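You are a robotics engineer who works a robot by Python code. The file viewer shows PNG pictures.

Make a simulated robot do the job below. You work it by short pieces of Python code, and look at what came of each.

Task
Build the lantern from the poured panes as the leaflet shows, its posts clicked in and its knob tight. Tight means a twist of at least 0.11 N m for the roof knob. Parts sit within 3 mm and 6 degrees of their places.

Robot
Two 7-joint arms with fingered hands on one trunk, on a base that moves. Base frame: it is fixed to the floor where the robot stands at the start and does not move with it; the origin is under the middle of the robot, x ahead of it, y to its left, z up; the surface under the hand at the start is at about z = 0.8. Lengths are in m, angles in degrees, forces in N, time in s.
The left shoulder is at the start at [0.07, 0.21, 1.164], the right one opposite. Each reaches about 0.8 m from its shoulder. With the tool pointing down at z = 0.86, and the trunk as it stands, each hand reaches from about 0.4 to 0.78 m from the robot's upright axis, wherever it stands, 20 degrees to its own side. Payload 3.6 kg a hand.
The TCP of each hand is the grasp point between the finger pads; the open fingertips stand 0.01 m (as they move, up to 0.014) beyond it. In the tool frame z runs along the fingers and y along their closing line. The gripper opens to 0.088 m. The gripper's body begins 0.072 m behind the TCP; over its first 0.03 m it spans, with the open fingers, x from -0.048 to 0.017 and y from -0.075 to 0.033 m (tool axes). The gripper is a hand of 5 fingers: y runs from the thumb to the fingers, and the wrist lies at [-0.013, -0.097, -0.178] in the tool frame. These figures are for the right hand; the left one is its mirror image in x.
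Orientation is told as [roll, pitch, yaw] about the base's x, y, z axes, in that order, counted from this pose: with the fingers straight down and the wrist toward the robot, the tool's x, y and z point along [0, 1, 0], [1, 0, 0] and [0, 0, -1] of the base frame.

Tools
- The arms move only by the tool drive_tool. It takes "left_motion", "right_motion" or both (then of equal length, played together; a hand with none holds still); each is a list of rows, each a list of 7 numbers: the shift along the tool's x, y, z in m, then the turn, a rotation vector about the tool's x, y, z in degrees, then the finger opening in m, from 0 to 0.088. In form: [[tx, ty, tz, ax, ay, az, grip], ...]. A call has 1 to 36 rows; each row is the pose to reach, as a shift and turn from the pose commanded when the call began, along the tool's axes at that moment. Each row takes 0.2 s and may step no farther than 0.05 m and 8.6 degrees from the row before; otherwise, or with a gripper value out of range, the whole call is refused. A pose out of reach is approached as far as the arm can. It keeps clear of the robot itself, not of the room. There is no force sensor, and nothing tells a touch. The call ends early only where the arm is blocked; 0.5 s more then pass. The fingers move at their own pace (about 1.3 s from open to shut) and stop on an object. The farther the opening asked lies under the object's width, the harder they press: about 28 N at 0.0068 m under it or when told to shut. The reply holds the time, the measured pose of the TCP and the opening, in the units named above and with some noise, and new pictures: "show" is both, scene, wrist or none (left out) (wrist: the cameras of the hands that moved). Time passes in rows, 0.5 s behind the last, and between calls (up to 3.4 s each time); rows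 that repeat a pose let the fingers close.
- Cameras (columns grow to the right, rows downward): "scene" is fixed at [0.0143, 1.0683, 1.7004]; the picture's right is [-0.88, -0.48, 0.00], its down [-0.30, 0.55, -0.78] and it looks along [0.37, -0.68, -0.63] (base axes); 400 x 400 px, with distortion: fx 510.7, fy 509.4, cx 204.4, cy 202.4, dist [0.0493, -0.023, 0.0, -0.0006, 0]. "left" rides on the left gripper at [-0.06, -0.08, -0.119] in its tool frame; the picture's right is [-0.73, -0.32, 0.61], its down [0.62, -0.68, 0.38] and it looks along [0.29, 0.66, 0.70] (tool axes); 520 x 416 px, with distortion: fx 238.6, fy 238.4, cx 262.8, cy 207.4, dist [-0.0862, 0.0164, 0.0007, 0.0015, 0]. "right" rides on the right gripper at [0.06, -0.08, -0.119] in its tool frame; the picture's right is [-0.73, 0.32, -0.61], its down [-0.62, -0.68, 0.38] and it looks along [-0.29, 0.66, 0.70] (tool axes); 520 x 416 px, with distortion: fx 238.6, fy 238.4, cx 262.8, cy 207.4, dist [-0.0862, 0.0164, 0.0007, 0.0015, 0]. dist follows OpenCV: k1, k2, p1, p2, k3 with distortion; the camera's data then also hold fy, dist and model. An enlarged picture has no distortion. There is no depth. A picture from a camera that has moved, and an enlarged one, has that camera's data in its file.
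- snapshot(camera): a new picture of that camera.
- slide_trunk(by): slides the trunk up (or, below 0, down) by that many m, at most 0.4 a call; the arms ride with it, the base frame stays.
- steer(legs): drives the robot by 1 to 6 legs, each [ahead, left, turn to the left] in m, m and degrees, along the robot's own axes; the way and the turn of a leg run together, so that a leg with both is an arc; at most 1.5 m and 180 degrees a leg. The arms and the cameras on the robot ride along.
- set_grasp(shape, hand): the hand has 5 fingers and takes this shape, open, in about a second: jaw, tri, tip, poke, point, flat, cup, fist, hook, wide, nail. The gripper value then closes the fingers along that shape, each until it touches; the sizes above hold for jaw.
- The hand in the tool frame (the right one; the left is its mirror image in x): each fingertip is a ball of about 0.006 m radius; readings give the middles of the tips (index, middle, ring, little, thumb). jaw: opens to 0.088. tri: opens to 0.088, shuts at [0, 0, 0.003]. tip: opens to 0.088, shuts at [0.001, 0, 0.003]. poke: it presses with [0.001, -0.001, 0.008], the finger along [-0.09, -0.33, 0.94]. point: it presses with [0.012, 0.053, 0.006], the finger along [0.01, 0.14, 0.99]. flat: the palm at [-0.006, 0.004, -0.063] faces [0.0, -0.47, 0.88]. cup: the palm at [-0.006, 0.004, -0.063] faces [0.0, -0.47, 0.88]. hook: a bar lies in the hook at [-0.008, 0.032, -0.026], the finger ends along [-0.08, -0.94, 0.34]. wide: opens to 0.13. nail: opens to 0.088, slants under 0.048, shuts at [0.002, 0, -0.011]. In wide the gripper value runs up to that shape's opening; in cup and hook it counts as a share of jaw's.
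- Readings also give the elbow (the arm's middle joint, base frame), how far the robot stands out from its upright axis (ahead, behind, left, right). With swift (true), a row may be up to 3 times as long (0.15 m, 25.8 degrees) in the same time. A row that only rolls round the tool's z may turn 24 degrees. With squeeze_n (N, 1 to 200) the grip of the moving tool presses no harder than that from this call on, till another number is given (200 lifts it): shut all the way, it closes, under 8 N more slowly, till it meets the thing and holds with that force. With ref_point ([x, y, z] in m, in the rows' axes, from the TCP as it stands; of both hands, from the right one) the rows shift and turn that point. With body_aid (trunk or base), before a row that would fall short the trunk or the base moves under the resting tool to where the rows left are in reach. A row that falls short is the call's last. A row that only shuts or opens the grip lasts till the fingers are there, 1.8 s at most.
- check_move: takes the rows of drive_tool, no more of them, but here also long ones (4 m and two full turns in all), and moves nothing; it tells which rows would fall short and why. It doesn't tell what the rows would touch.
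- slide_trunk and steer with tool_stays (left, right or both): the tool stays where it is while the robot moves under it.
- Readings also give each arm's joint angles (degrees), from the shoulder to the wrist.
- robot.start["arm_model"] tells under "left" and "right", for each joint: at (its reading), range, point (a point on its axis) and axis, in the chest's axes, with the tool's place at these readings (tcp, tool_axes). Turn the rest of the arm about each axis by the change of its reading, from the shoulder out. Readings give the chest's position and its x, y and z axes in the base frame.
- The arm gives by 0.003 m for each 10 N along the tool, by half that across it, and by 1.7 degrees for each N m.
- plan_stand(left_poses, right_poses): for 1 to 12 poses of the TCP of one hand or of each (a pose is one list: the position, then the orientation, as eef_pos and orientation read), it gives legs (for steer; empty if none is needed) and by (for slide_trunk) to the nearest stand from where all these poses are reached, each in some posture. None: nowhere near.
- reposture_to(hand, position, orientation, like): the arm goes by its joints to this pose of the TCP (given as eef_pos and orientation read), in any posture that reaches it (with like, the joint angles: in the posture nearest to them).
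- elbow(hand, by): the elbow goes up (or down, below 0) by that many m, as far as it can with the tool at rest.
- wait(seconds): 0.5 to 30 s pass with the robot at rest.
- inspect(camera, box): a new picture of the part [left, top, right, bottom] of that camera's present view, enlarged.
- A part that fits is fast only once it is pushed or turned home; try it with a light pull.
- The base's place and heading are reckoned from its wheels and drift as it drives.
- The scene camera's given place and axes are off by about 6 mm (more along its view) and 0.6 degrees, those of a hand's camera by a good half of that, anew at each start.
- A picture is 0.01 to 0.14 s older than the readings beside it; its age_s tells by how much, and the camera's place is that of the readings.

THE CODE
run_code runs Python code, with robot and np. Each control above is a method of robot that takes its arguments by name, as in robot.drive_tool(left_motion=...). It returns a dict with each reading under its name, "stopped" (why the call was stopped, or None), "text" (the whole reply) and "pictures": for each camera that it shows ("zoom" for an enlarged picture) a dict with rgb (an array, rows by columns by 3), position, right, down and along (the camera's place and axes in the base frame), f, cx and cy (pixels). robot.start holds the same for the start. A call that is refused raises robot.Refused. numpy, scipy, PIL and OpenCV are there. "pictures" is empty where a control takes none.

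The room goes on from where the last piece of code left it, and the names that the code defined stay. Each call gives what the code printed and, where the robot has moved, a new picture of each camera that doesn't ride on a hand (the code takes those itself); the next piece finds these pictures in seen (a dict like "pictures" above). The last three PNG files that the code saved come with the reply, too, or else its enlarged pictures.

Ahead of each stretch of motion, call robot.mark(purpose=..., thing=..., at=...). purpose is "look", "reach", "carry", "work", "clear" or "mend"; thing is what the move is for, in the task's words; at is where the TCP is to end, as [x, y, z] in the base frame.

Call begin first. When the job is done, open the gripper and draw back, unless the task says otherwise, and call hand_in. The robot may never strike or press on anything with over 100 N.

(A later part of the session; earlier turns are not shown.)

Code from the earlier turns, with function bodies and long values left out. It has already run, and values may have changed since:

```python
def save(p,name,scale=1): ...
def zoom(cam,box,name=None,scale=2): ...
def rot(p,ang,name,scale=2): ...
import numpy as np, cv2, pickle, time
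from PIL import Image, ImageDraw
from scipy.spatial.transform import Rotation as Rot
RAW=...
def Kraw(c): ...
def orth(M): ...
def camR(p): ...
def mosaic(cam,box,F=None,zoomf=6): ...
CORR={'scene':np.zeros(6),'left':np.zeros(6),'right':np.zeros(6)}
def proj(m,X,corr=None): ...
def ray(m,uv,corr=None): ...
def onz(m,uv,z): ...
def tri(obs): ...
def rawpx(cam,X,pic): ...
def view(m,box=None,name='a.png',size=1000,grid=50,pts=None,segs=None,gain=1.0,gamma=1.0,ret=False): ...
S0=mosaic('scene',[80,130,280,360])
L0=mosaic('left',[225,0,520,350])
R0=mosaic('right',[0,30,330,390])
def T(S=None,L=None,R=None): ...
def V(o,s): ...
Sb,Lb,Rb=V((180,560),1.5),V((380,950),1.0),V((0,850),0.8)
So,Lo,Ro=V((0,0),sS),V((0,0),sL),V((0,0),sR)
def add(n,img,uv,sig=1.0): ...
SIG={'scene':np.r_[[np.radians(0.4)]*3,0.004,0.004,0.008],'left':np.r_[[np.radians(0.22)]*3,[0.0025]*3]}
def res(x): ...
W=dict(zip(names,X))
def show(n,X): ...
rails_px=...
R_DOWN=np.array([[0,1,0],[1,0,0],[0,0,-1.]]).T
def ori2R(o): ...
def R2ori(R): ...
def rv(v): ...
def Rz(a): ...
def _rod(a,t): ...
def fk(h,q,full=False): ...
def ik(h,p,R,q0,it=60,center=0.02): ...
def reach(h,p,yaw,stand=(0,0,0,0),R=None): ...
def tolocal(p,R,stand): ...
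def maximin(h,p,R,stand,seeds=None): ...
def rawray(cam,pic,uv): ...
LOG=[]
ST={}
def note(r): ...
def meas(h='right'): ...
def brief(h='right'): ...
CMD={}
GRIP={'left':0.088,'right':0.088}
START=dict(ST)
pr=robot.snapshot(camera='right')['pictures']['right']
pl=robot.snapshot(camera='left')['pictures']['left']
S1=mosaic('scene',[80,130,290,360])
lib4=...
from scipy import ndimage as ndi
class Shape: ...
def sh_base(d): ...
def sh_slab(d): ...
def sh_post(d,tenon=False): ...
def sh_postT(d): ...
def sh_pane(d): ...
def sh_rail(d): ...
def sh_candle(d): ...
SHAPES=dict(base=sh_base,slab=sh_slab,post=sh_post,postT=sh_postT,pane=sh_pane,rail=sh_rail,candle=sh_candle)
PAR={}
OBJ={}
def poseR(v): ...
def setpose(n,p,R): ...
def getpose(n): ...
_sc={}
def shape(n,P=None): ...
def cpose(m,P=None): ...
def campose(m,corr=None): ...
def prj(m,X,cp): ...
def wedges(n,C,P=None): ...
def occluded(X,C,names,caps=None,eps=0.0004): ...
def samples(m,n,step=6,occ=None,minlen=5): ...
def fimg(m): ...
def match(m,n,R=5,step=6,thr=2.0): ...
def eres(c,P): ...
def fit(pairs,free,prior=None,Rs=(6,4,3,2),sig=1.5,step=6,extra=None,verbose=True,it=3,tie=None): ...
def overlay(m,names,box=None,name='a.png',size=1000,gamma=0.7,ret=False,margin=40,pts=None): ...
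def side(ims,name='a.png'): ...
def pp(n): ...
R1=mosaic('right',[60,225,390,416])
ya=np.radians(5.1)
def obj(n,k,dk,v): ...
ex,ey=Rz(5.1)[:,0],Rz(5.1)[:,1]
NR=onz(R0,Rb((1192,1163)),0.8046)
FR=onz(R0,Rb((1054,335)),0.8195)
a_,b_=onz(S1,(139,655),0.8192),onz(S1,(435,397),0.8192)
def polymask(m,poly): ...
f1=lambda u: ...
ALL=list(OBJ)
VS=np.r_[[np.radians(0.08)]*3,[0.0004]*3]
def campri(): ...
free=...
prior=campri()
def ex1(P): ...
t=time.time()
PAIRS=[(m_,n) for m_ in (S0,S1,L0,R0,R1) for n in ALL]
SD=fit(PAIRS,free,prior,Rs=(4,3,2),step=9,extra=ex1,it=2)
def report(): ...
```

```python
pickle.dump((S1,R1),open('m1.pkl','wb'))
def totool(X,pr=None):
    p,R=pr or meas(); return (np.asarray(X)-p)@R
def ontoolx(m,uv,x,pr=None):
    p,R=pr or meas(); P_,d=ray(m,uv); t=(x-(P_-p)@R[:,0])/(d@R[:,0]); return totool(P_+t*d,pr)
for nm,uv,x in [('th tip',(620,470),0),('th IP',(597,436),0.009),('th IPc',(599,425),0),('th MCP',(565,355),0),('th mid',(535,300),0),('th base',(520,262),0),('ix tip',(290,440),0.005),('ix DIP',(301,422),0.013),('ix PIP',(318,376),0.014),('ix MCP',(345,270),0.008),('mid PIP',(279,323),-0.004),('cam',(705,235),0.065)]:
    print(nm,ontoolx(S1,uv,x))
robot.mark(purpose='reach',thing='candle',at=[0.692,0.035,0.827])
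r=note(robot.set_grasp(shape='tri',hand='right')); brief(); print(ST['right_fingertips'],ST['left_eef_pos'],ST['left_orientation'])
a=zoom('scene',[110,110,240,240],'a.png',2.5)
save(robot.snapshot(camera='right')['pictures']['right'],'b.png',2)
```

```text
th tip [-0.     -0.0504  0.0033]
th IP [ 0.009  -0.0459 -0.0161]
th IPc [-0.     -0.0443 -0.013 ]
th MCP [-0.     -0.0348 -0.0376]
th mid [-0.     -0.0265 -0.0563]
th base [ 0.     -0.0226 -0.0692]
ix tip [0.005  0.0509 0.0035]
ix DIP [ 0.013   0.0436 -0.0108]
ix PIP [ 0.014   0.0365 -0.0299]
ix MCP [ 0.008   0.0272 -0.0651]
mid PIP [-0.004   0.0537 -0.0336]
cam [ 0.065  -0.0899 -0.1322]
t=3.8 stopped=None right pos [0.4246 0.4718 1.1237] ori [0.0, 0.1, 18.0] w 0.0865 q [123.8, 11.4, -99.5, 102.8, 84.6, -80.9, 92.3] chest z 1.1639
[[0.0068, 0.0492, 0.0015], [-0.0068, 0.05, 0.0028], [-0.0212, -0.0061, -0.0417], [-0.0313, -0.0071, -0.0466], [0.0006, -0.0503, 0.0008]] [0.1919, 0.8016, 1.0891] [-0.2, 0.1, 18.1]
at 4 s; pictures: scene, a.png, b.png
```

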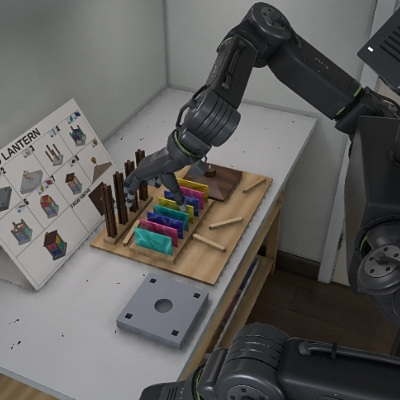

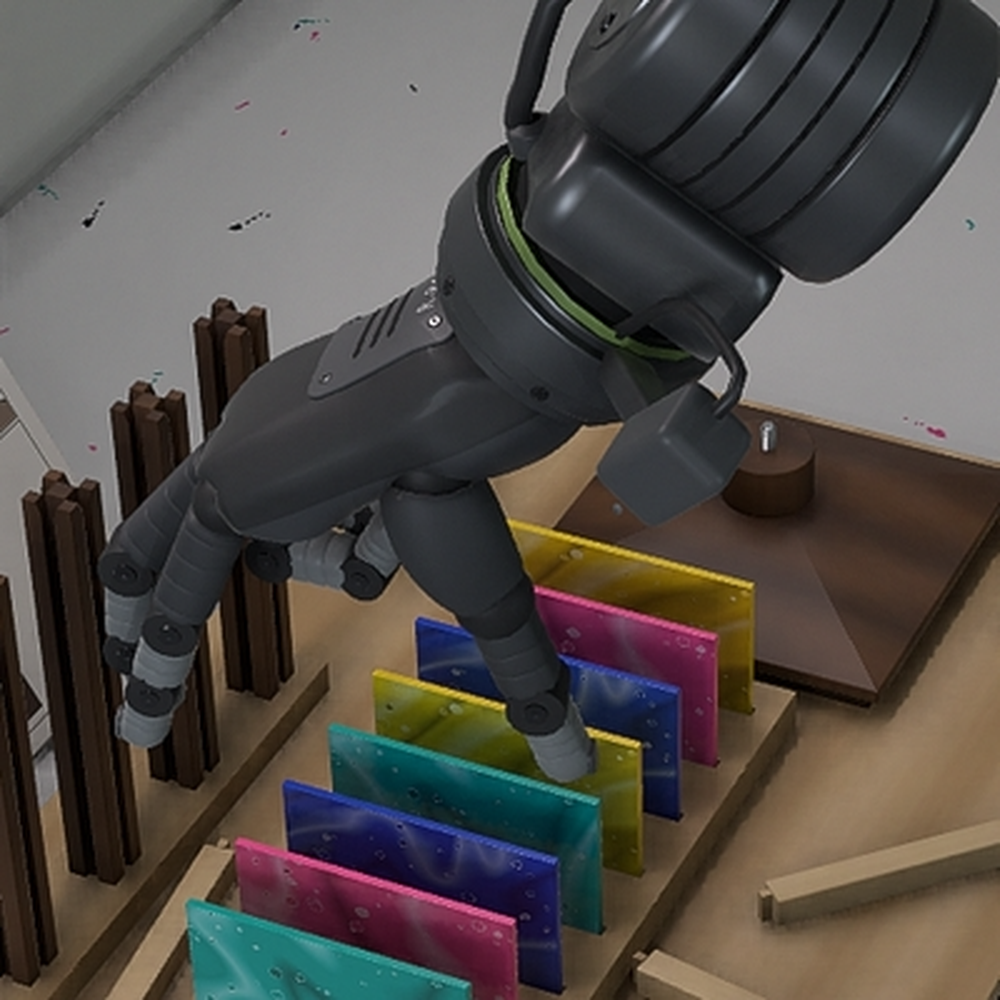

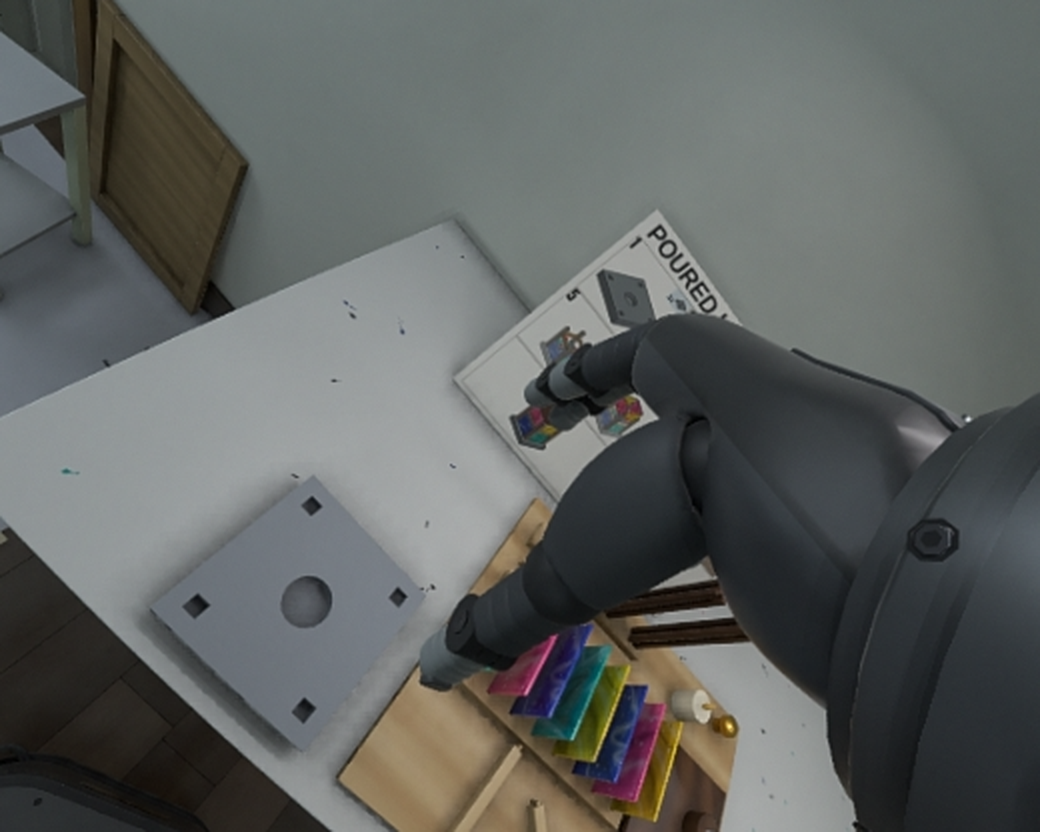

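```python
b=dict(a,cam='scene',old=True)
for nm,uv,x in [('ring PIP',(267,560),-0.014),('ring DIP',(365,578),-0.014),('ring DIP low',(370,600),-0.021),('ring PIP low',(270,583),-0.021)]:
    print(nm,ontoolx(b,np.array(uv)/2.5,x))
lib5=r'''
OFF={'left':(np.zeros(3),np.eye(3)),'right':(np.zeros(3),np.eye(3))}
def sync(h='right'):
    p,R=meas(h); OFF[h]=(p-CMD[h][0],R@CMD[h][1].T)
def here(h='right'): return CMD[h][0]+OFF[h][0],OFF[h][1]@CMD[h][1]
def asR(o):
    o=np.asarray(o,float)
    return ori2R([0,0,float(o)]) if o.ndim==0 else (ori2R(o) if o.ndim==1 else o)
def plan(h,wps,v=0.04,w=7.0,blend=0.05,nmin=2,ease=(True,True),vend=None):
    """wps: [(p, orientation or None)], returns list of (p,R) per row (actual poses wanted)"""
    p0,R0_=here(h); Ps=[p0]+[np.array(a[0],float) for a in wps]
    seg=np.array([np.linalg.norm(Ps[i+1]-Ps[i]) for i in range(len(wps))])+1e-6; cum=np.r_[0,np.cumsum(seg)]
    ks=[0]+[i+1 for i,a in enumerate(wps) if a[1] is not None]; Rs=[R0_]+[asR(a[1]) for a in wps if a[1] is not None]
    if ks[-1]!=len(wps): ks.append(len(wps)); Rs.append(Rs[-1])
    s=np.linspace(0,cum[-1],801); P_=np.stack([np.interp(s,cum,[q[k] for q in Ps]) for k in range(3)],1)
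    for i in range(1,len(wps)):
        b=wps[i-1][2] if len(wps[i-1])>2 else blend
        b=min(b,seg[i-1]*(0.5 if i>1 else 0.9),seg[i]*(0.5 if i<len(wps)-1 else 0.9))
        if b<=0: continue
        A=Ps[i]+(Ps[i-1]-Ps[i])*b/seg[i-1]; B=Ps[i]+(Ps[i+1]-Ps[i])*b/seg[i]; k=np.abs(s-cum[i])<b; u=((s[k]-cum[i]+b)/(2*b))[:,None]
        P_[k]=(1-u)**2*A+2*u*(1-u)*Ps[i]+u**2*B
    RR=[]
    for x in s:
        j=min(np.searchsorted(cum[ks],x,side='right')-1,len(ks)-2); u=np.clip((x-cum[ks[j]])/(cum[ks[j+1]]-cum[ks[j]]),0,1); u=0.5*u+0.5*u*u*(3-2*u)
        RR.append(rv(Rot.from_matrix(Rs[j+1]@Rs[j].T).as_rotvec()*u)@Rs[j])
    RR=np.array(RR); dp=np.linalg.norm(np.diff(P_,axis=0),axis=1); da=np.degrees(Rot.from_matrix(RR[1:]@RR[:-1].transpose(0,2,1)).magnitude())
    c=np.maximum(dp/v,da/w)+1e-9; cc=np.r_[0,np.cumsum(c)]; Tt=cc[-1]; ac=0.3     # speed 1 = full; gains ac per row
    sp=np.ones(len(c)); cm=(cc[1:]+cc[:-1])/2
    if ease[0]: sp=np.minimum(sp,np.sqrt(2*ac*cm))
    if ease[1]: sp=np.minimum(sp,np.sqrt(2*ac*0.7*(Tt-cm)))
    tt=np.r_[0,np.cumsum(c/sp)]; n=max(nmin,int(np.ceil(tt[-1]))); out=[]
    for k in range(1,n+1):
        x=np.interp(tt[-1]*k/n,tt,np.arange(len(s))); i=min(int(x),len(s)-2); u=x-i
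        out.append((P_[i]*(1-u)+P_[i+1]*u,rv(Rot.from_matrix(RR[i+1]@RR[i].T).as_rotvec()*u)@RR[i]))
    return out
def torows(h,poses,grip=None):
    pc,Rc=CMD[h]; rows=[]; g=GRIP[h]
    for k,(p,R) in enumerate(poses):
        if grip is not None: g=grip[k] if isinstance(grip,(list,np.ndarray)) else grip
        pp_=p-OFF[h][0]; Rr=OFF[h][1].T@R
        rows.append([float(x) for x in np.r_[Rc.T@(pp_-pc),np.degrees(Rot.from_matrix(Rc.T@Rr).as_rotvec()),g]])
    return rows
def check(h,poses,grip=None):
    r=robot.check_move(**{h+'_motion':torows(h,poses,grip)}); return r['text']
def run(h,poses,grip=None,free=True,quiet=False,**kw):
    rows=torows(h,poses,grip); r=note(robot.drive_tool(**{h+'_motion':rows},**kw))
    p,R=poses[-1]; CMD[h]=(p-OFF[h][0],OFF[h][1].T@R); GRIP[h]=rows[-1][6]
    pm,Rm=meas(h)
    if not quiet:
        print('%d rows t=%.1f stopped=%s pos %s ori %s w %.4f err mm %s deg %s\n   q %s chest %.3f'%(len(rows),ST['clock'],ST['stopped'],pm,ST[h+'_orientation'],ST[h+'_width'],np.round((pm-p)*1000,1),np.round(np.degrees(Rot.from_matrix(Rm@R.T).as_rotvec()),2),ST[h+'_joint angles'],ST['chest position'][2]))
    if r['stopped']:
        print('STOPPED:',r['text'][:600]); CMD[h]=(pm-OFF[h][0],OFF[h][1].T@Rm); raise RuntimeError('stopped')
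    if free: sync(h)
    return r
def hand_spheres(h='right',tips=None,pr=None,opening=None):
    tp=np.array(tips if tips is not None else ST[h+'_fingertips'],float).copy(); sx=1 if h=='right' else -1; tp[:,0]*=sx
    if opening is not None:
        tp[:2,1]=opening/2+0.006; tp[4,1]=-opening/2-0.006
    S=[]
    def chain(pts,rs,n=4):
        for i in range(len(pts)-1):
            for u in np.linspace(0,1,n,endpoint=False): S.append((np.array(pts[i])*(1-u)+np.array(pts[i+1])*u,rs[i]*(1-u)+rs[i+1]*u))
        S.append((np.array(pts[-1],float),rs[-1]))
    d=tp[4]-np.array([0,-0.0503,0.001])
    chain([[0,-0.0226,-0.069],np.array([0,-0.0265,-0.056])+0.15*d,np.array([0,-0.0348,-0.0376])+0.45*d,np.array([0,-0.0443,-0.013])+0.85*d,tp[4]],[0.013,0.015,0.009,0.008,0.007])
    for i,(mcp,pip,dip,t0) in enumerate([([0.007,0.024,-0.064],[0.007,0.036,-0.03],[0.007,0.044,-0.011],[0.0068,0.049,0.002]),([-0.008,0.027,-0.068],[-0.007,0.05,-0.034],[-0.007,0.051,-0.012],[-0.0068,0.05,0.003])]):
        d=tp[i]-np.array(t0); chain([mcp,np.array(pip)+0.4*d,np.array(dip)+0.75*d,tp[i]],[0.009,0.0085,0.0075,0.007])
    if tp[2][2]<-0.03:
        chain([[-0.022,0.022,-0.066],[-0.022,0.022,-0.03],[-0.022,0.001,-0.027],tp[2]],[0.009,0.008,0.007,0.006]); chain([[-0.036,0.018,-0.068],[-0.035,0.018,-0.036],[-0.033,0.0,-0.033],tp[3]],[0.009,0.008,0.007,0.006])
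    else:
        for i,x in((2,-0.022),(3,-0.036)): chain([[x,0.024,-0.066],np.array([x,0.024,-0.066])*0.45+tp[i]*0.55+[0,0.008,0],tp[i]],[0.009,0.008,0.007])
    for x in(0.002,-0.016,-0.032): chain([[x,0.016,-0.072],[x,-0.02,-0.093],[x*0.7-0.004,-0.055,-0.118]],[0.016,0.02,0.026])
    chain([[-0.013,-0.065,-0.135],[-0.013,-0.097,-0.178]],[0.042,0.05],2)
    p,R=pr or meas(h)
    return [(p+R@(c*[sx,1,1]),r) for c,r in S]
def cam_sphere(h,pr): return (pr[0]+pr[1]@np.array([0.064*(1 if h=='right' else -1),-0.087,-0.128]),0.02)
def clearance(h,poses,names,opening=None,tips=None):
    out={}
    for k,pr in enumerate(poses):
        S=hand_spheres(h,tips,pr,opening)+[cam_sphere(h,pr)]; C=np.array([s[0] for s in S]); r=np.array([s[1] for s in S])
        for n in names:
            p,R=getpose(n); x=(C-p)@R
            for lo,hi in shape(n).B:
                d=np.linalg.norm(np.maximum(0,np.maximum(lo-x,x-hi)),axis=1)-r; i=d.argmin()
                if d[i]<out.get(n,(9,))[0]: out[n]=(round(d[i],4),k,int(i))
    return ', '.join('%s %.1fmm@row%d/s%d'%(n,v[0]*1000,v[1],v[2]) for n,v in sorted(out.items(),key=lambda a:a[1][0])[:5])
VIEWS={}
def grab(cam,pts=None,box=None,margin=14,zoomf=None,F=None,objs=None):
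    """sharp picture around the world points pts"""
    if box is None:
        pic=robot.snapshot(camera=cam)['pictures'][cam]; pic=dict(pic,cam=cam,old=(cam=='scene')); P_,R=cpose(pic); q=(np.asarray(pts)-P_)@R
        q=q[(q[:,2]>0.02)&(np.abs(q[:,:2]/q[:,2:]).max(1)<1.7)]
        uv=cv2.projectPoints(q,np.zeros(3),np.zeros(3),Kraw(cam),RAW[cam]['d'])[0].reshape(-1,2)
        box=np.r_[np.maximum(uv.min(0)-margin,0),np.minimum(uv.max(0)+margin,[RAW[cam]['w'],RAW[cam]['h']])]
    m=mosaic(cam,box,F=F,zoomf=zoomf or (6 if cam=='scene' else 4))
    m['id']=cam[0].upper()+str(len(VIEWS)+2); VIEWS[m['id']]=m; m['t']=ST['clock']; m['hand']={h:meas(h) for h in('left','right')}
    m['caps']=hand_spheres('right')+hand_spheres('left'); m['caps']=[(c,r+0.0015) for c,r in m['caps']]
    if cam=='scene':
        m['old']=True; m['caps']+=[cam_sphere(h,meas(h)) for h in('left','right')]
        for h in('left','right'):
            p,R=meas(h); w_=p+R@np.array([-0.013*(1 if h=='right' else -1),-0.097,-0.178]); e=np.array(ST[h+'_elbow'])
            m['caps']+=[(w_+(e-w_)*u,0.055) for u in np.linspace(0,1,9)]
    else: m['tcp']=meas(cam)[0]; PAR['v:'+m['id']]=np.zeros(6)
    m['objs']=list(objs or OBJ)
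    return m
def corners(names):
    out=[]
    for n in names:
        p,R=getpose(n); out.append(shape(n).E.reshape(-1,3)@R.T+p)
    return np.concatenate(out)
'''
open('lib5.py','w').write(lib5); exec(lib5)
for h in ('left','right'): CMD[h]=meas(h)
ps=plan('right',[([0.64,0.07,1.03],None,0.1),([0.6917,0.035,0.90],55)])
print(len(ps),check('right',ps,0.06)); print(clearance('right',ps,ALL))
print(check('right',ps+[(np.array([0.6917,0.035,0.833]),asR(55))],0.06)); print(clearance('right',[(np.array([0.6917,0.035,0.833]),asR(55))],ALL,0.06))
```

```text
ring PIP [-0.014   0.0231 -0.0328]
ring DIP [-0.014  -0.0004 -0.031 ]
ring DIP low [-0.021   0.0009 -0.0192]
ring PIP low [-0.021   0.0252 -0.0207]
19 every row is in reach
right fingertips at the last pose, as now bent (base frame): [[0.714, 0.078, 0.899], [0.726, 0.071, 0.898], [0.705, 0.017, 0.943], [0.713, 0.01, 0.948], [0.663, -0.007, 0.899]]
post3 35.7mm@row13/s29, candle 58.5mm@row18/s42, post2 76.5mm@row11/s29, tray 84.9mm@row18/s42, pane7 88.4mm@row16/s29
every row is in reach
right fingertips at the last pose, as now bent (base frame): [[0.714, 0.078, 0.832], [0.726, 0.071, 0.831], [0.705, 0.017, 0.876], [0.713, 0.01, 0.881], [0.663, -0.007, 0.832]]
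candle 7.3mm@row0/s12, tray 17.9mm@row0/s42, prack 66.2mm@row0/s29, rack 67.4mm@row0/s29, post3 75.8mm@row0/s29
at 4 s; pictures: scene
```

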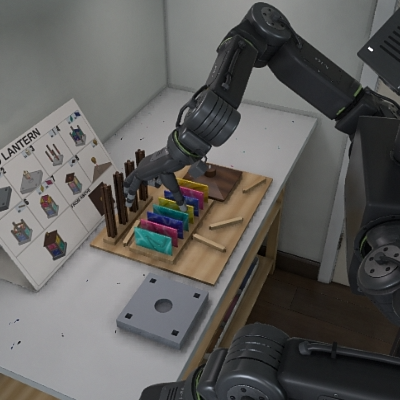

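```python
robot.mark(purpose='reach',thing='candle',at=[0.692,0.035,0.833])
ps=plan('right',[([0.635,0.065,1.03],None,0.1),([0.6917,0.035,0.885],55)])
run('right',ps,0.06); print(ST['right_fingertips'])
R2=grab('right',corners(['candle','pane7','pane4','post3','prack']))
overlay(R2,ALL,name='a.png',size=1300,box=[0,0,*R2['rgb'].shape[1::-1]])
```

```text
20 rows t=9.0 stopped=None pos [0.6914 0.0349 0.8872] ori [-0.2, 0.0, 55.1] w 0.0642 err mm [-0.3 -0.1  2.2] deg [-0.11 -0.16  0.1 ]
   q [90.0, 61.9, -110.4, 61.3, 131.7, -46.3, -56.1] chest 1.161
[[0.0068, 0.0365, 0.0044], [-0.0074, 0.0365, 0.0034], [-0.0217, -0.0063, -0.0467], [-0.0306, -0.0065, -0.0507], [0.0005, -0.037, 0.003]]
at 9 s; pictures: scene, a.png
```

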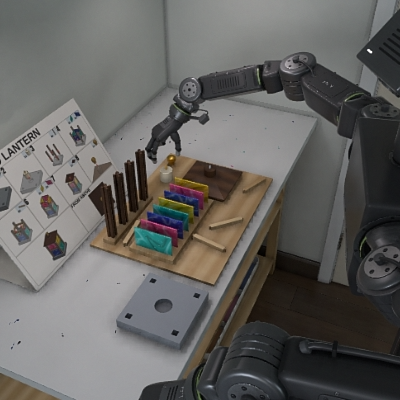

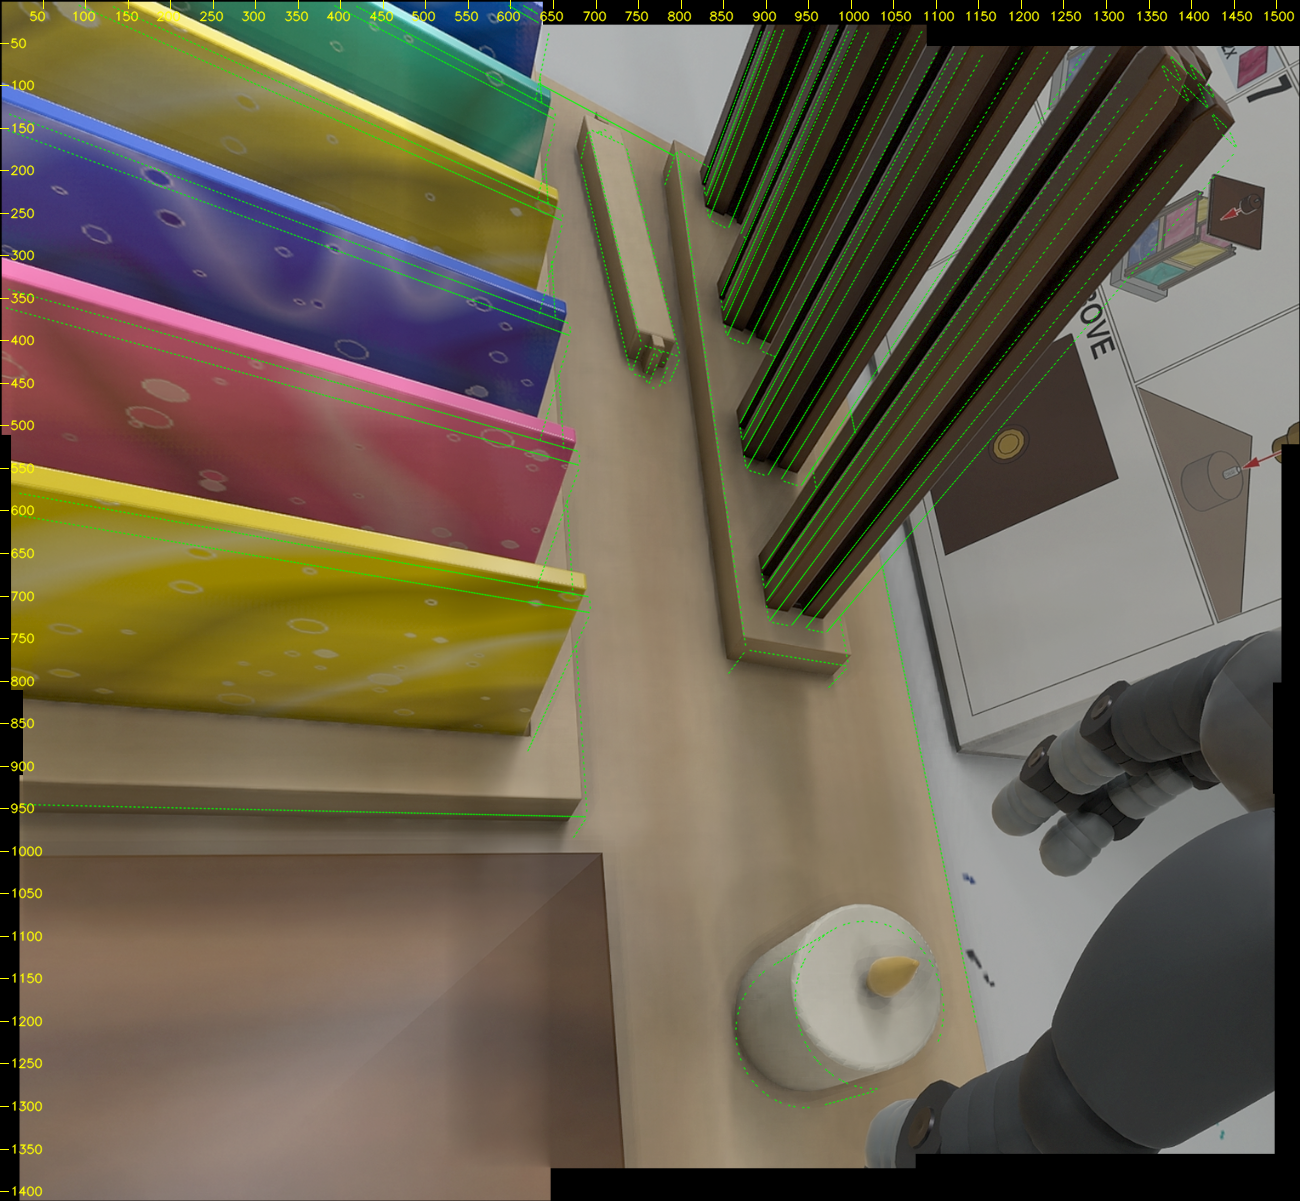

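```python
lib6=r'''
def gmaps(m,sg):
    key='_g%.1f'%sg
    if key not in m:
        f=fimg(m); f=cv2.GaussianBlur(f,(0,0),0.8); gx=cv2.Sobel(f,cv2.CV_32F,1,0)/8; gy=cv2.Sobel(f,cv2.CV_32F,0,1)/8; out=[]
        mag=np.sqrt((gx**2+gy**2).mean(2))
        for a in np.arange(12)*np.pi/12:
            g=np.sqrt(((gx*np.cos(a)+gy*np.sin(a))**2).mean(2)); g=np.where(g>0.95*mag,g,0); g=g/(g+3.0)
            k=int(sg)*2+1; g=cv2.dilate(g.astype(np.float32),np.ones((k,k),np.uint8)); out.append(cv2.GaussianBlur(g,(0,0),max(0.5,sg*0.6)))
        m[key]=np.array(out)
    return m[key]
def sampX(m,names,step=10):
    Xs=[];Os=[]; C=cpose(m)[0]
    for n in names:
        I,T,u,tg=samples(m,n,step)
        if len(I): E,_=wedges(n,C); Xs.append(E[I,0]+(E[I,1]-E[I,0])*T[:,None]); Os.append(np.round((np.arctan2(tg[:,0],-tg[:,1])%np.pi)/(np.pi/12)).astype(int)%12)
    return (np.concatenate(Xs),np.concatenate(Os)) if Xs else (np.zeros((0,3)),np.zeros(0,int))
def escore(m,X,O,sg):
    G=gmaps(m,sg); u=np.round(prj(m,X,cpose(m))).astype(int); H,W_=G.shape[1:]
    return G[O,np.clip(u[...,1],0,H-1),np.clip(u[...,0],0,W_-1)].sum(-1)
def align(m,names,rng_=0.006,stepm=0.001,sig=(0.004,0.004),verbose=True):
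    """places a hand view by the known things in it"""
    k='v:'+m['id']; X,O=sampX(m,names); g=np.arange(-rng_,rng_+1e-9,stepm); D=np.stack(np.meshgrid(g,g,g),-1).reshape(-1,3)
    if len(X)>900: j=np.linspace(0,len(X)-1,900).astype(int); X=X[j]; O=O[j]
    sc=np.concatenate([escore(m,X[None]-d[:,None],O[None],2) for d in np.array_split(D,20)]); PAR[k]=PAR[k]+np.r_[0,0,0,D[sc.argmax()]]
    sd=fit([(m,n) for n in names],{k:range(6)},{k:(np.zeros(6),[sig[0]]*3+[sig[1]]*3)},Rs=(6,4,2.5),step=8,verbose=verbose,it=2)
    if verbose: print(k,np.round(np.degrees(PAR[k][:3]),2),np.round(PAR[k][3:]*1000,2),'sd',np.round(np.array(sd[k][3:])*1000,2))
def drop(m):
    for k in [k for k in m if k[:2] in('_g','_f')]: del m[k]
'''
open('lib6.py','w').write(lib6); exec(lib6)
align(R2,ALL)
PAIRS+=[(R2,n) for n in ALL]; free['v:'+R2['id']]=range(6); prior['v:'+R2['id']]=(np.zeros(6),VS); free['d:base']=[0,2,3,4]; PAR['d:base'][1]=0.025
SD=fit(PAIRS,free,prior,Rs=(3,2),step=9,extra=ex1,it=2); report(); print(pp('candle'),pp('base'),pp('post0'),sep='\n')
tp=np.array(ST['right_fingertips']); p,R=meas(); 
overlay(R2,ALL,name='a.png',size=1100,box=[600,500,1500,1400],pts=prj(R2,tp@R.T+p,cpose(R2)))
```

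```text
R2: 3127/3364 med 0.44
v:R2 [ 0.06 -0.08 -0.14] [ 1.15 -3.5  -1.84] sd [0.04 0.04 0.04]
S0: 2139/2194 med 0.23  S1: 2012/2083 med 0.24  L0: 3561/3871 med 0.29  R0: 3451/3724 med 0.27  R1: 2131/2246 med 0.24  R2: 2898/2997 med 0.27
scene [ 0.393  0.458 -0.116] [ 2.33 -4.06  7.2 ] sd [0.017 0.073 0.06 ] [2.15 1.58 2.35]
left [-0.052  0.078 -0.09 ] [0.52 0.83 1.18] sd [0.091 0.082 0.095] [1.54 1.47 1.54]
right [-0.146  0.258 -0.12 ] [ 0.62 -0.93  0.1 ] sd [0.065 0.054 0.07 ] [1.4  1.33 1.47]
old [-4.4504  1.2881] 0.34590676985567614
d:base [74.89 25.   55.    6.46 19.95]
d:post [  9.01   2.22   3.99   3.62 155.78   5.    12.  ]
d:pane [49.23  1.59 66.  ]
d:tray [169.83 229.77   8.  ]
d:rack [ 59.84 128.85  15.  ]
d:prack [ 15.83 102.38  15.  ]
d:rail [45.07  5.77 11.43 49.13  1.62  0.5 ]
d:candle [18.95 34.52]
v:L0 [-0.01  0.01  0.01] [ 0.    0.01 -0.04]
v:R0 [0.05 0.05 0.  ] [-0.03  0.04 -0.45]
v:R1 [-0.08 -0.01  0.05] [ 0.03 -0.07  0.72]
v:R2 [ 0.04 -0.04 -0.07] [ 0.    0.06 -0.26]
candle xyz [0.6891 0.0387 0.8079] tilt [0. 0.] yaw 0.00
base xyz [0.4326 0.4585 0.8251] tilt [0. 0.] yaw 5.37
post0 xyz [0.6693 0.3257 0.8214] tilt [0. 0.] yaw 5.36
at 9 s; pictures: a.png
```

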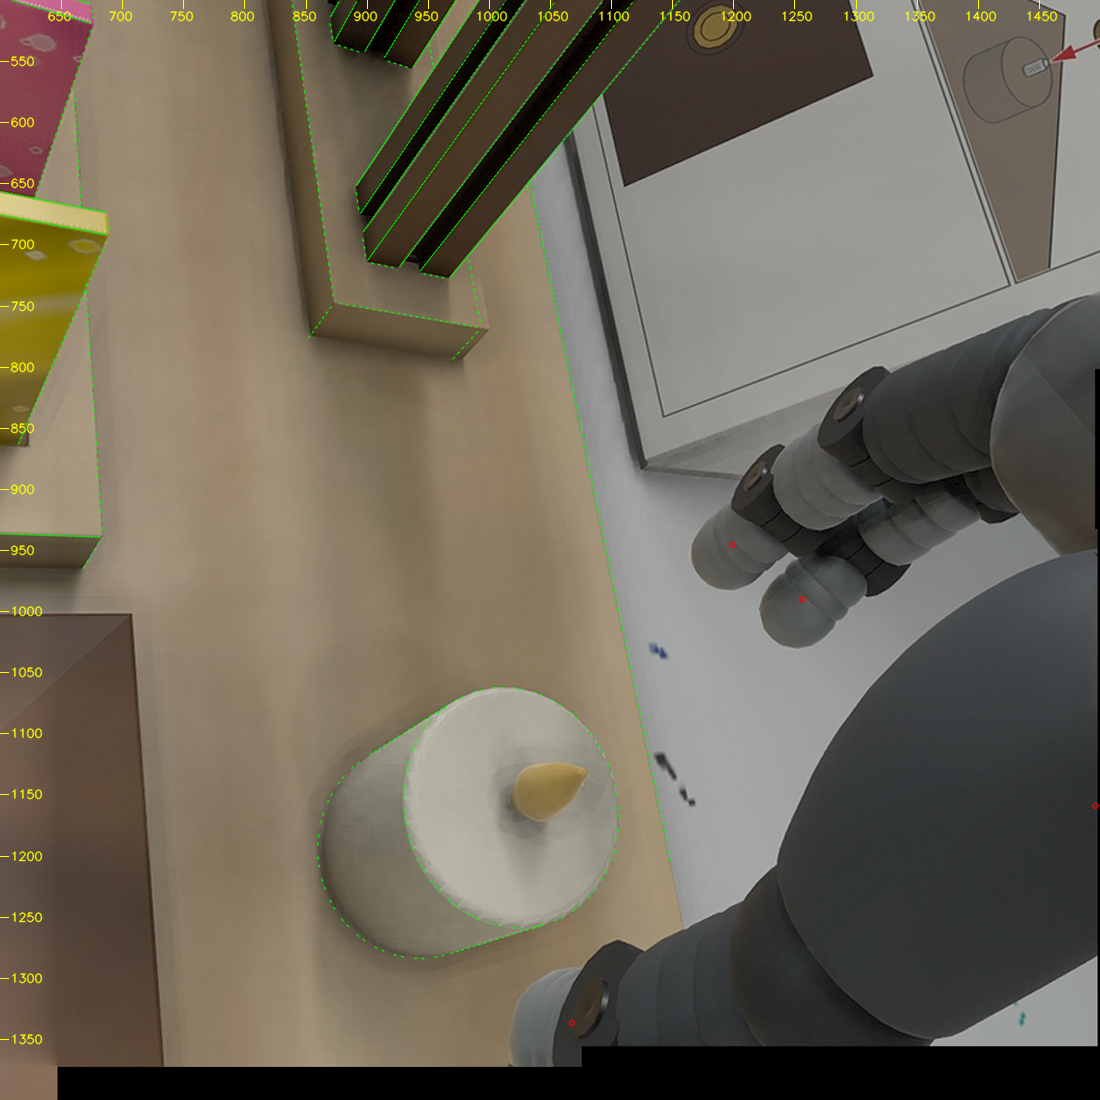

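```python
pc,_=getpose('candle'); g=np.array([pc[0],pc[1],0.836])
ps=plan('right',[(g+[0,0,0.025],55,0.015),(g,55)],v=0.02)
run('right',ps+[ps[-1]],[0.06]*len(ps)+[0.0],squeeze_n=12); print(ST['right_fingertips'])
R3=grab('right',corners(['candle','pane7','post3','prack']))
align(R3,[n for n in ALL if n!='candle'],0.003)
fit([(R3,'candle')],{'o:candle':[0,1]},Rs=(10,5,3)); print(pp('candle'),totool(getpose('candle')[0]))
overlay(R3,ALL,name='a.png',size=1000)
```

```text
8 rows t=12.7 stopped=None pos [0.6902 0.0375 0.8354] ori [-0.2, 0.0, 55.1] w 0.0315 err mm [ 1.1 -1.2 -0.6] deg [-0.11 -0.16  0.1 ]
   q [80.1, 58.7, -107.1, 56.4, 136.1, -41.9, -62.6] chest 1.167
[[0.0071, 0.0153, 0.0043], [-0.0084, 0.0157, 0.0031], [-0.0217, -0.0063, -0.0467], [-0.0306, -0.0065, -0.0507], [-0.0003, -0.0319, 0.0028]]
R3: 2213/2304 med 0.25
v:R3 [-0.03 -0.05  0.01] [-1.5  -1.27  0.79] sd [0.03 0.05 0.05]
R3: 5/77 med 1.87
candle xyz [0.688  0.0374 0.8079] tilt [0. 0.] yaw 0.00 [ 0.0019 -0.0014  0.0275]
at 13 s; pictures: scene, a.png
```

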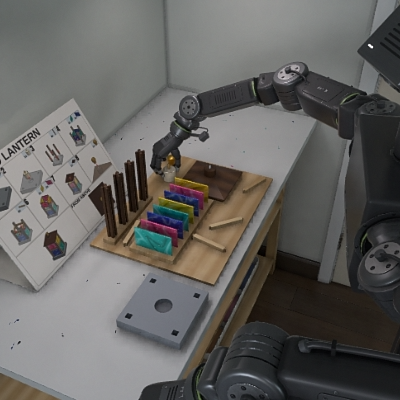

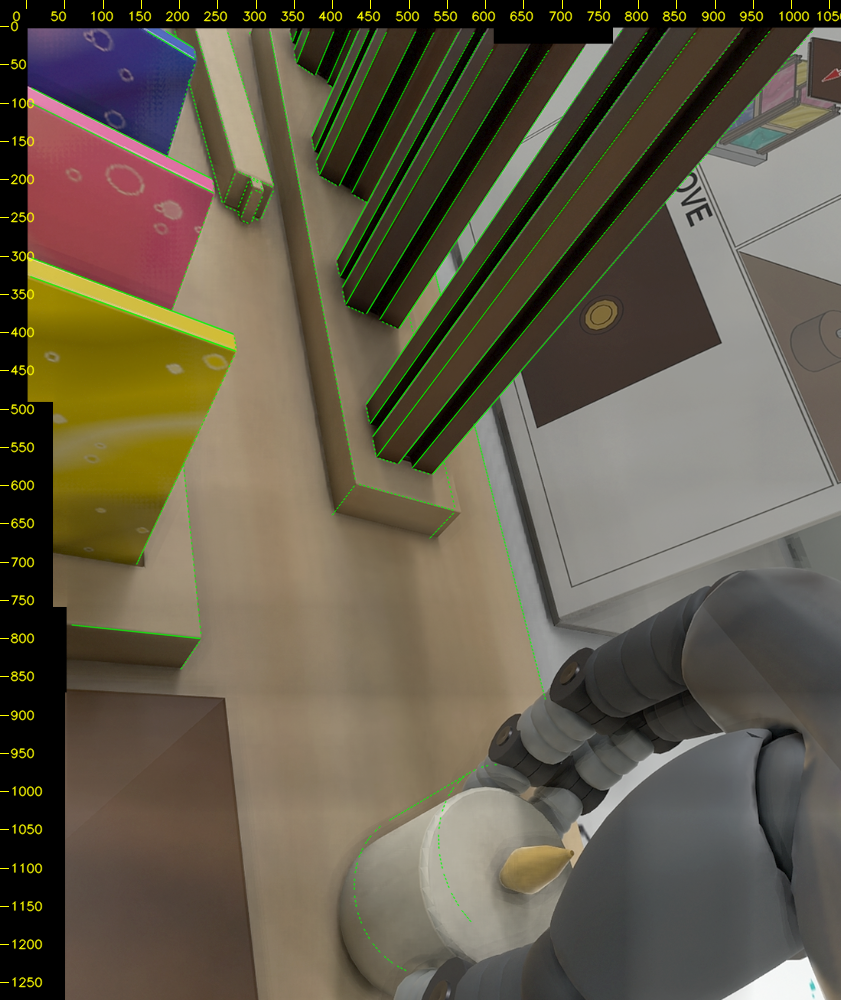

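```python
for m_ in (R2,R3):
    p,R=m_['hand']['right']; print(m_['id'],(m_['position']-p)@R,m_['spread'],R.T@camR(m_))
pic=robot.snapshot(camera='right')['pictures']['right']; print(pic['position'],R3['position'],pic['age_s'])
def search(pairs,n,rng_,stepm=0.001,sg=2,rot=None,about=None):
    """coarse shift search of object n over the views"""
    gs=[np.arange(-a,a+1e-9,stepm) if a>0 else np.zeros(1) for a in rng_]; D=np.stack(np.meshgrid(*gs),-1).reshape(-1,3); sc=np.zeros(len(D))
    for m in pairs:
        X,O=sampX(m,[n],6)
        if len(X): sc+=np.concatenate([escore(m,X[None]+d[:,None],O[None],sg) for d in np.array_split(D,10)])
    PAR['o:'+n]=PAR['o:'+n]+np.r_[D[sc.argmax()],0,0,0]; return D[sc.argmax()]
S4=grab('scene',corners(['candle']),margin=20)
print(search([R3,S4],'candle',[0.01,0.01,0]))
fit([(R3,'candle'),(S4,'candle')],{'o:candle':[0,1,2,3,4]},Rs=(6,4,3)); print(pp('candle'),totool(getpose('candle')[0]))
side([overlay(R3,['candle'],size=600,ret=True,margin=100),overlay(S4,['candle'],size=600,ret=True,margin=100)])
```

```text
R2 [ 0.0593 -0.0815 -0.1187] [0. 0. 0.] [[-0.7268 -0.6234 -0.2883]
 [ 0.3238 -0.6812  0.6566]
 [-0.6057  0.3839  0.6969]]
R3 [ 0.0602 -0.0796 -0.1177] [0. 0. 0.] [[-0.7279 -0.6221 -0.2883]
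 [ 0.3223 -0.6815  0.657 ]
 [-0.6052  0.3853  0.6966]]
[0.5949 0.0069 0.9529] [0.5949 0.0069 0.9529] 0.032
[-0.004 -0.005  0.   ]
R3: 60/90 med 0.45  S4: 15/35 med 1.38
candle xyz [0.684  0.0324 0.8084] tilt [ 0.48 -0.73] yaw 0.00 [ 0.0023 -0.0077  0.027 ]
at 13 s; pictures: a.png
```

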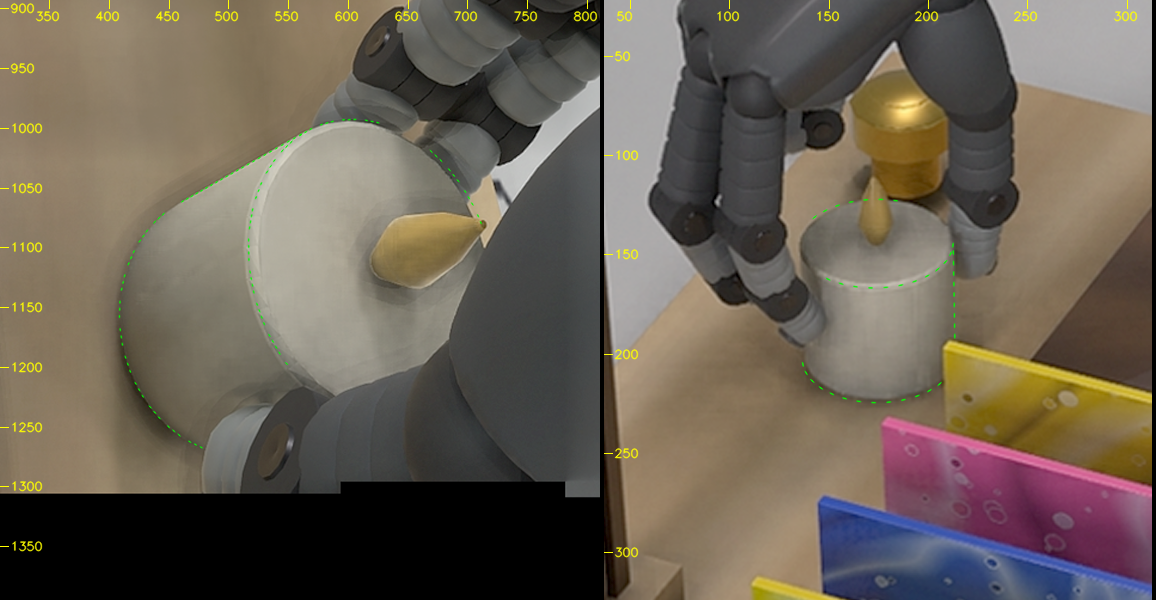

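```python
for l in LOG: print(l['clock'],l['left_eef_pos'],l['left_orientation'],l['left_joint angles'],l['robot x, y, heading'],l['chest position'])
def sh_ring(d):
    s=Shape(); s.circle(d[0],-d[1],hole=True); return s.done()
SHAPES['ring']=sh_ring
pb,_=getpose('base')
for dep in (0.008,0.010,0.012,0.014):
    a_=np.radians(np.arange(0,360,6)); X=pb+np.c_[0.02*np.cos(a_),0.02*np.sin(a_),-dep+0*a_]
    u=prj(S1,X,cpose(S1)); print(dep,u[:,1].min())
view(S1,[430,990,580,1120],'a.png',size=750,grid=10,gamma=0.7)
view(R1,[250,440,420,580],'b.png',size=750,grid=10,gamma=0.6)
```

```text
0.0 [0.3516, 0.4464, 1.0892] [-0.2, 0.0, 0.0] [48.0, 126.3, -45.1, 125.8, 107.7, -46.7, 10.4] [-0.0002, -0.0011, -0.2] [0.0028, 0.0023, 1.1643]
2.9 [0.192, 0.8015, 1.0891] [-0.2, 0.1, 18.1] [47.9, 126.2, -45.1, 125.7, 107.8, -46.8, 10.3] [-0.0052, 0.2687, 18.2] [-0.0021, 0.2699, 1.1639]
3.8 [0.1919, 0.8016, 1.0891] [-0.2, 0.1, 18.1] [47.9, 126.2, -45.0, 125.7, 107.8, -46.8, 10.4] [-0.0052, 0.2687, 18.2] [-0.0022, 0.2701, 1.1639]
9.0 [0.1901, 0.8002, 1.0886] [-0.2, 0.1, 18.1] [48.1, 126.2, -44.5, 125.3, 108.4, -47.5, 10.0] [-0.0052, 0.2687, 18.2] [-0.0015, 0.2675, 1.1611]
12.7 [0.1902, 0.8003, 1.0886] [-0.2, 0.1, 18.1] [47.9, 126.1, -45.7, 125.9, 107.4, -46.2, 10.4] [-0.0052, 0.2687, 18.2] [-0.0016, 0.269, 1.1666]
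0.008 1025.3189802475272
0.01 1028.8748082447037
0.012 1032.422835055006
0.014 1035.9630863230232
at 13 s; pictures: a.png, b.png
```

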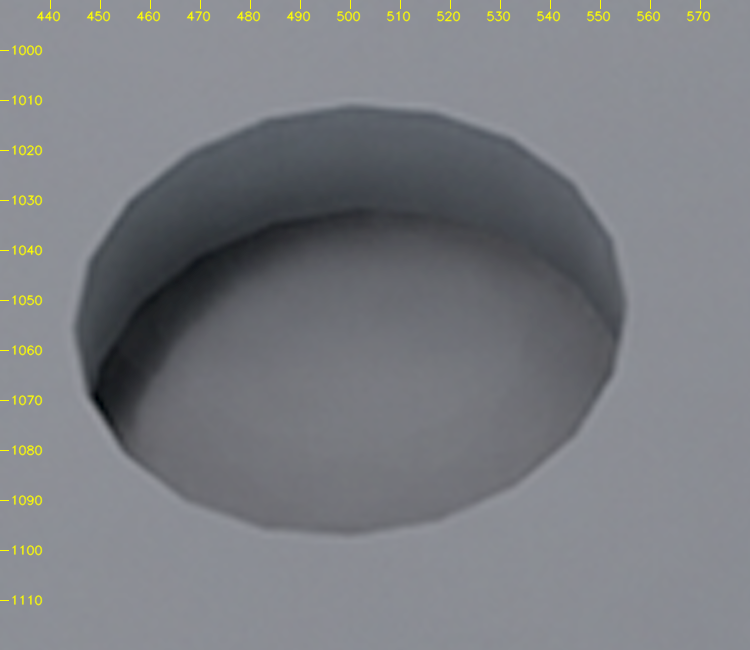

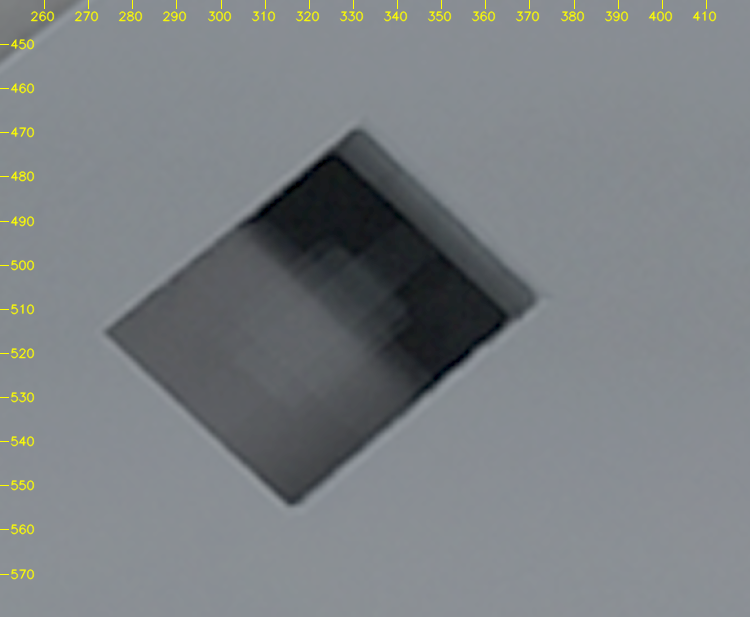

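```python
lib7=r'''
MOUNT={'right':(np.array([0.06,-0.08,-0.119]),orth(np.array([[-0.7274,-0.6227,-0.2883],[0.3230,-0.6813,0.6568],[-0.6055,0.3846,0.6967]])))}
MOUNT['left']=(MOUNT['right'][0]*[-1,1,1],np.diag([-1,1,1.])@MOUNT['right'][1]@np.diag([-1,1,1.]))
def vtcp(m):
    a=PAR['v:'+m['id']]; t=m['tcp']; Q=rv(a[:3]); p=t+Q@(np.array(m['position'])-t)+a[3:]; R=Q@camR(m)
    mp,mR=MOUNT[m['cam']]; Rt=R@mR.T; return p-Rt@mp,Rt
def vsync(m):
    h=m['cam']; p,R=vtcp(m); old=here(h); OFF[h]=(p-CMD[h][0],R@CMD[h][1].T)
    print('vsync: hand is off its aim by mm',np.round((p-old[0])*1000,2),'deg',np.round(np.degrees(Rot.from_matrix(R@old[1].T).as_rotvec()),2))
HELD={}
def hold(n,h='right'):
    p,R=here(h); po,Ro=getpose(n); HELD[n]=(R.T@(po-p),R.T@Ro); 
    print(n,'in hand: mm',np.round(HELD[n][0]*1000,2),'tilt/turn deg',np.round(np.degrees(Rot.from_matrix(R_DOWN@HELD[n][1]).as_rotvec()),2))
def ride(n,h='right',pr=None):
    p,R=pr or here(h); setpose(n,p+R@HELD[n][0],R@HELD[n][1])
def tcpfor(n,po,Ro):
    R=Ro@HELD[n][1].T; return np.array(po)-R@HELD[n][0],R
def preview(m,pr=None):
    """starts a hand view's correction from where the hand is believed to be"""
    h=m['cam']; p,R=pr or here(h); mp,mR=MOUNT[h]; Q=(R@mR)@camR(m).T; t=m['tcp']
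    PAR['v:'+m['id']]=np.r_[Rot.from_matrix(Q).as_rotvec(),(p+R@mp)-(t+Q@(np.array(m['position'])-t))]
def objclear(n,poses,names,h='right'):
    s=shape(n); X=np.concatenate([s.E[:,0]+(s.E[:,1]-s.E[:,0])*u for u in np.linspace(0,1,9)]); out={}
    for k,(p,R) in enumerate(poses):
        Xw=(X@HELD[n][1].T+HELD[n][0])@R.T+p
        for o in names:
            if o==n: continue
            po,Ro=getpose(o); x=(Xw-po)@Ro
            for lo,hi in shape(o).B:
                d=np.linalg.norm(np.maximum(0,np.maximum(lo-x,x-hi)),axis=1).min()
                if d<out.get(o,(9,))[0]: out[o]=(d,k)
    return ', '.join('%s %.1fmm@row%d'%(o,v[0]*1000,v[1]) for o,v in sorted(out.items(),key=lambda a:a[1][0])[:5])
def but(*ns): return [n for n in OBJ if n not in ns]
'''
open('lib7.py','w').write(lib7); exec(lib7)
vsync(R3); hold('candle')
pb,Rb_=getpose('base')
Rc0=getpose('candle')[1]
pt,Rt=tcpfor('candle',pb+[0,0,0.010],Rz(15)@Rc0)
p0=here()[0]
ps=plan('right',[(p0+[0,0,0.06],None,0.04),([0.59,0.09,0.945],None,0.06),(pt+[0.02,-0.04,0.075],Rt,0.06),(pt+[0,0,0.02],Rt,0.015),(pt,Rt)])
print(len(ps),check('right',ps)[:100]); print(clearance('right',ps,but('candle'))); print(objclear('candle',ps[2:],but()))
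```

```text
vsync: hand is off its aim by mm [-1.48 -0.8  -0.5 ] deg [ 0.01 -0.04 -0.03]
candle in hand: mm [ 1.57 -6.23 26.5 ] tilt/turn deg [  0.28  -0.77 -55.07]
20 every row is in reach
right fingertips at the last pose, as now bent (base frame): [[0.435, 0.481, 0
tray 22.5mm@row0/s29, base 25.2mm@row19/s29, pane7 39.1mm@row4/s29, pane0 50.4mm@row11/s29, post3 51.0mm@row4/s34
base 9.7mm@row17, pane7 25.9mm@row2, pane0 34.3mm@row10, pane1 35.0mm@row9, pane2 35.9mm@row8
at 13 s; pictures: scene
```

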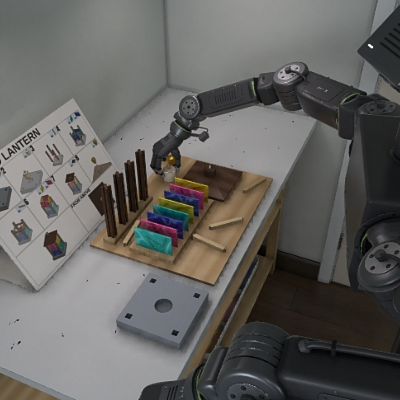

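```python
robot.mark(purpose='carry',thing='candle',at=[float(v) for v in pt-[0,0,0.022]])
run('right',ps,free=False); print(ST['right_fingertips'])
ride('candle')
R4=grab('right',corners(['base','candle'])); preview(R4); S5=grab('scene',corners(['base','candle']))
align(R4,['base','tray','rack','pane0'],0.005); vsync(R4); ride('candle')
print(search([R4,S5],'candle',[0.006,0.006,0.003]))
fit([(R4,'candle'),(S5,'candle')],{'o:candle':[0,1,2,3,4]},Rs=(5,3,2)); print(pp('candle'),pp('base')); hold('candle')
side([overlay(R4,['candle','base'],size=800,ret=True),overlay(S5,['candle','base'],size=700,ret=True)])
```

```text
20 rows t=17.8 stopped=None pos [0.4372 0.4626 0.86  ] ori [0.2, -0.2, 70.2] w 0.0289 err mm [ 1.1 -1.3 -1.6] deg [0.3  0.34 0.13]
   q [91.8, 21.4, -114.5, 103.6, 55.1, -37.2, 50.8] chest 1.159
[[0.0076, 0.0156, 0.0031], [-0.0076, 0.0142, 0.0033], [-0.0205, -0.004, -0.0549], [-0.0319, -0.004, -0.0589], [0.0001, -0.0295, 0.0017]]
R5: 525/539 med 0.17
v:R5 [ 0.02 -0.04  0.02] [-0.89 -1.31  0.57] sd [0.03 0.06 0.04]
vsync: hand is off its aim by mm [ 0.7  -0.17 -1.02] deg [0.26 0.16 0.04]
[0.    0.001 0.001]
R5: 82/90 med 0.20  S6: 28/39 med 0.34
candle xyz [0.4325 0.4597 0.8357] tilt [ 1.33 -0.08] yaw 15.04 base xyz [0.4326 0.4585 0.8251] tilt [0. 0.] yaw 5.37
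candle in hand: mm [ 2.69 -5.33 24.89] tilt/turn deg [  0.84  -0.8  -55.07]
at 18 s; pictures: scene, a.png
```

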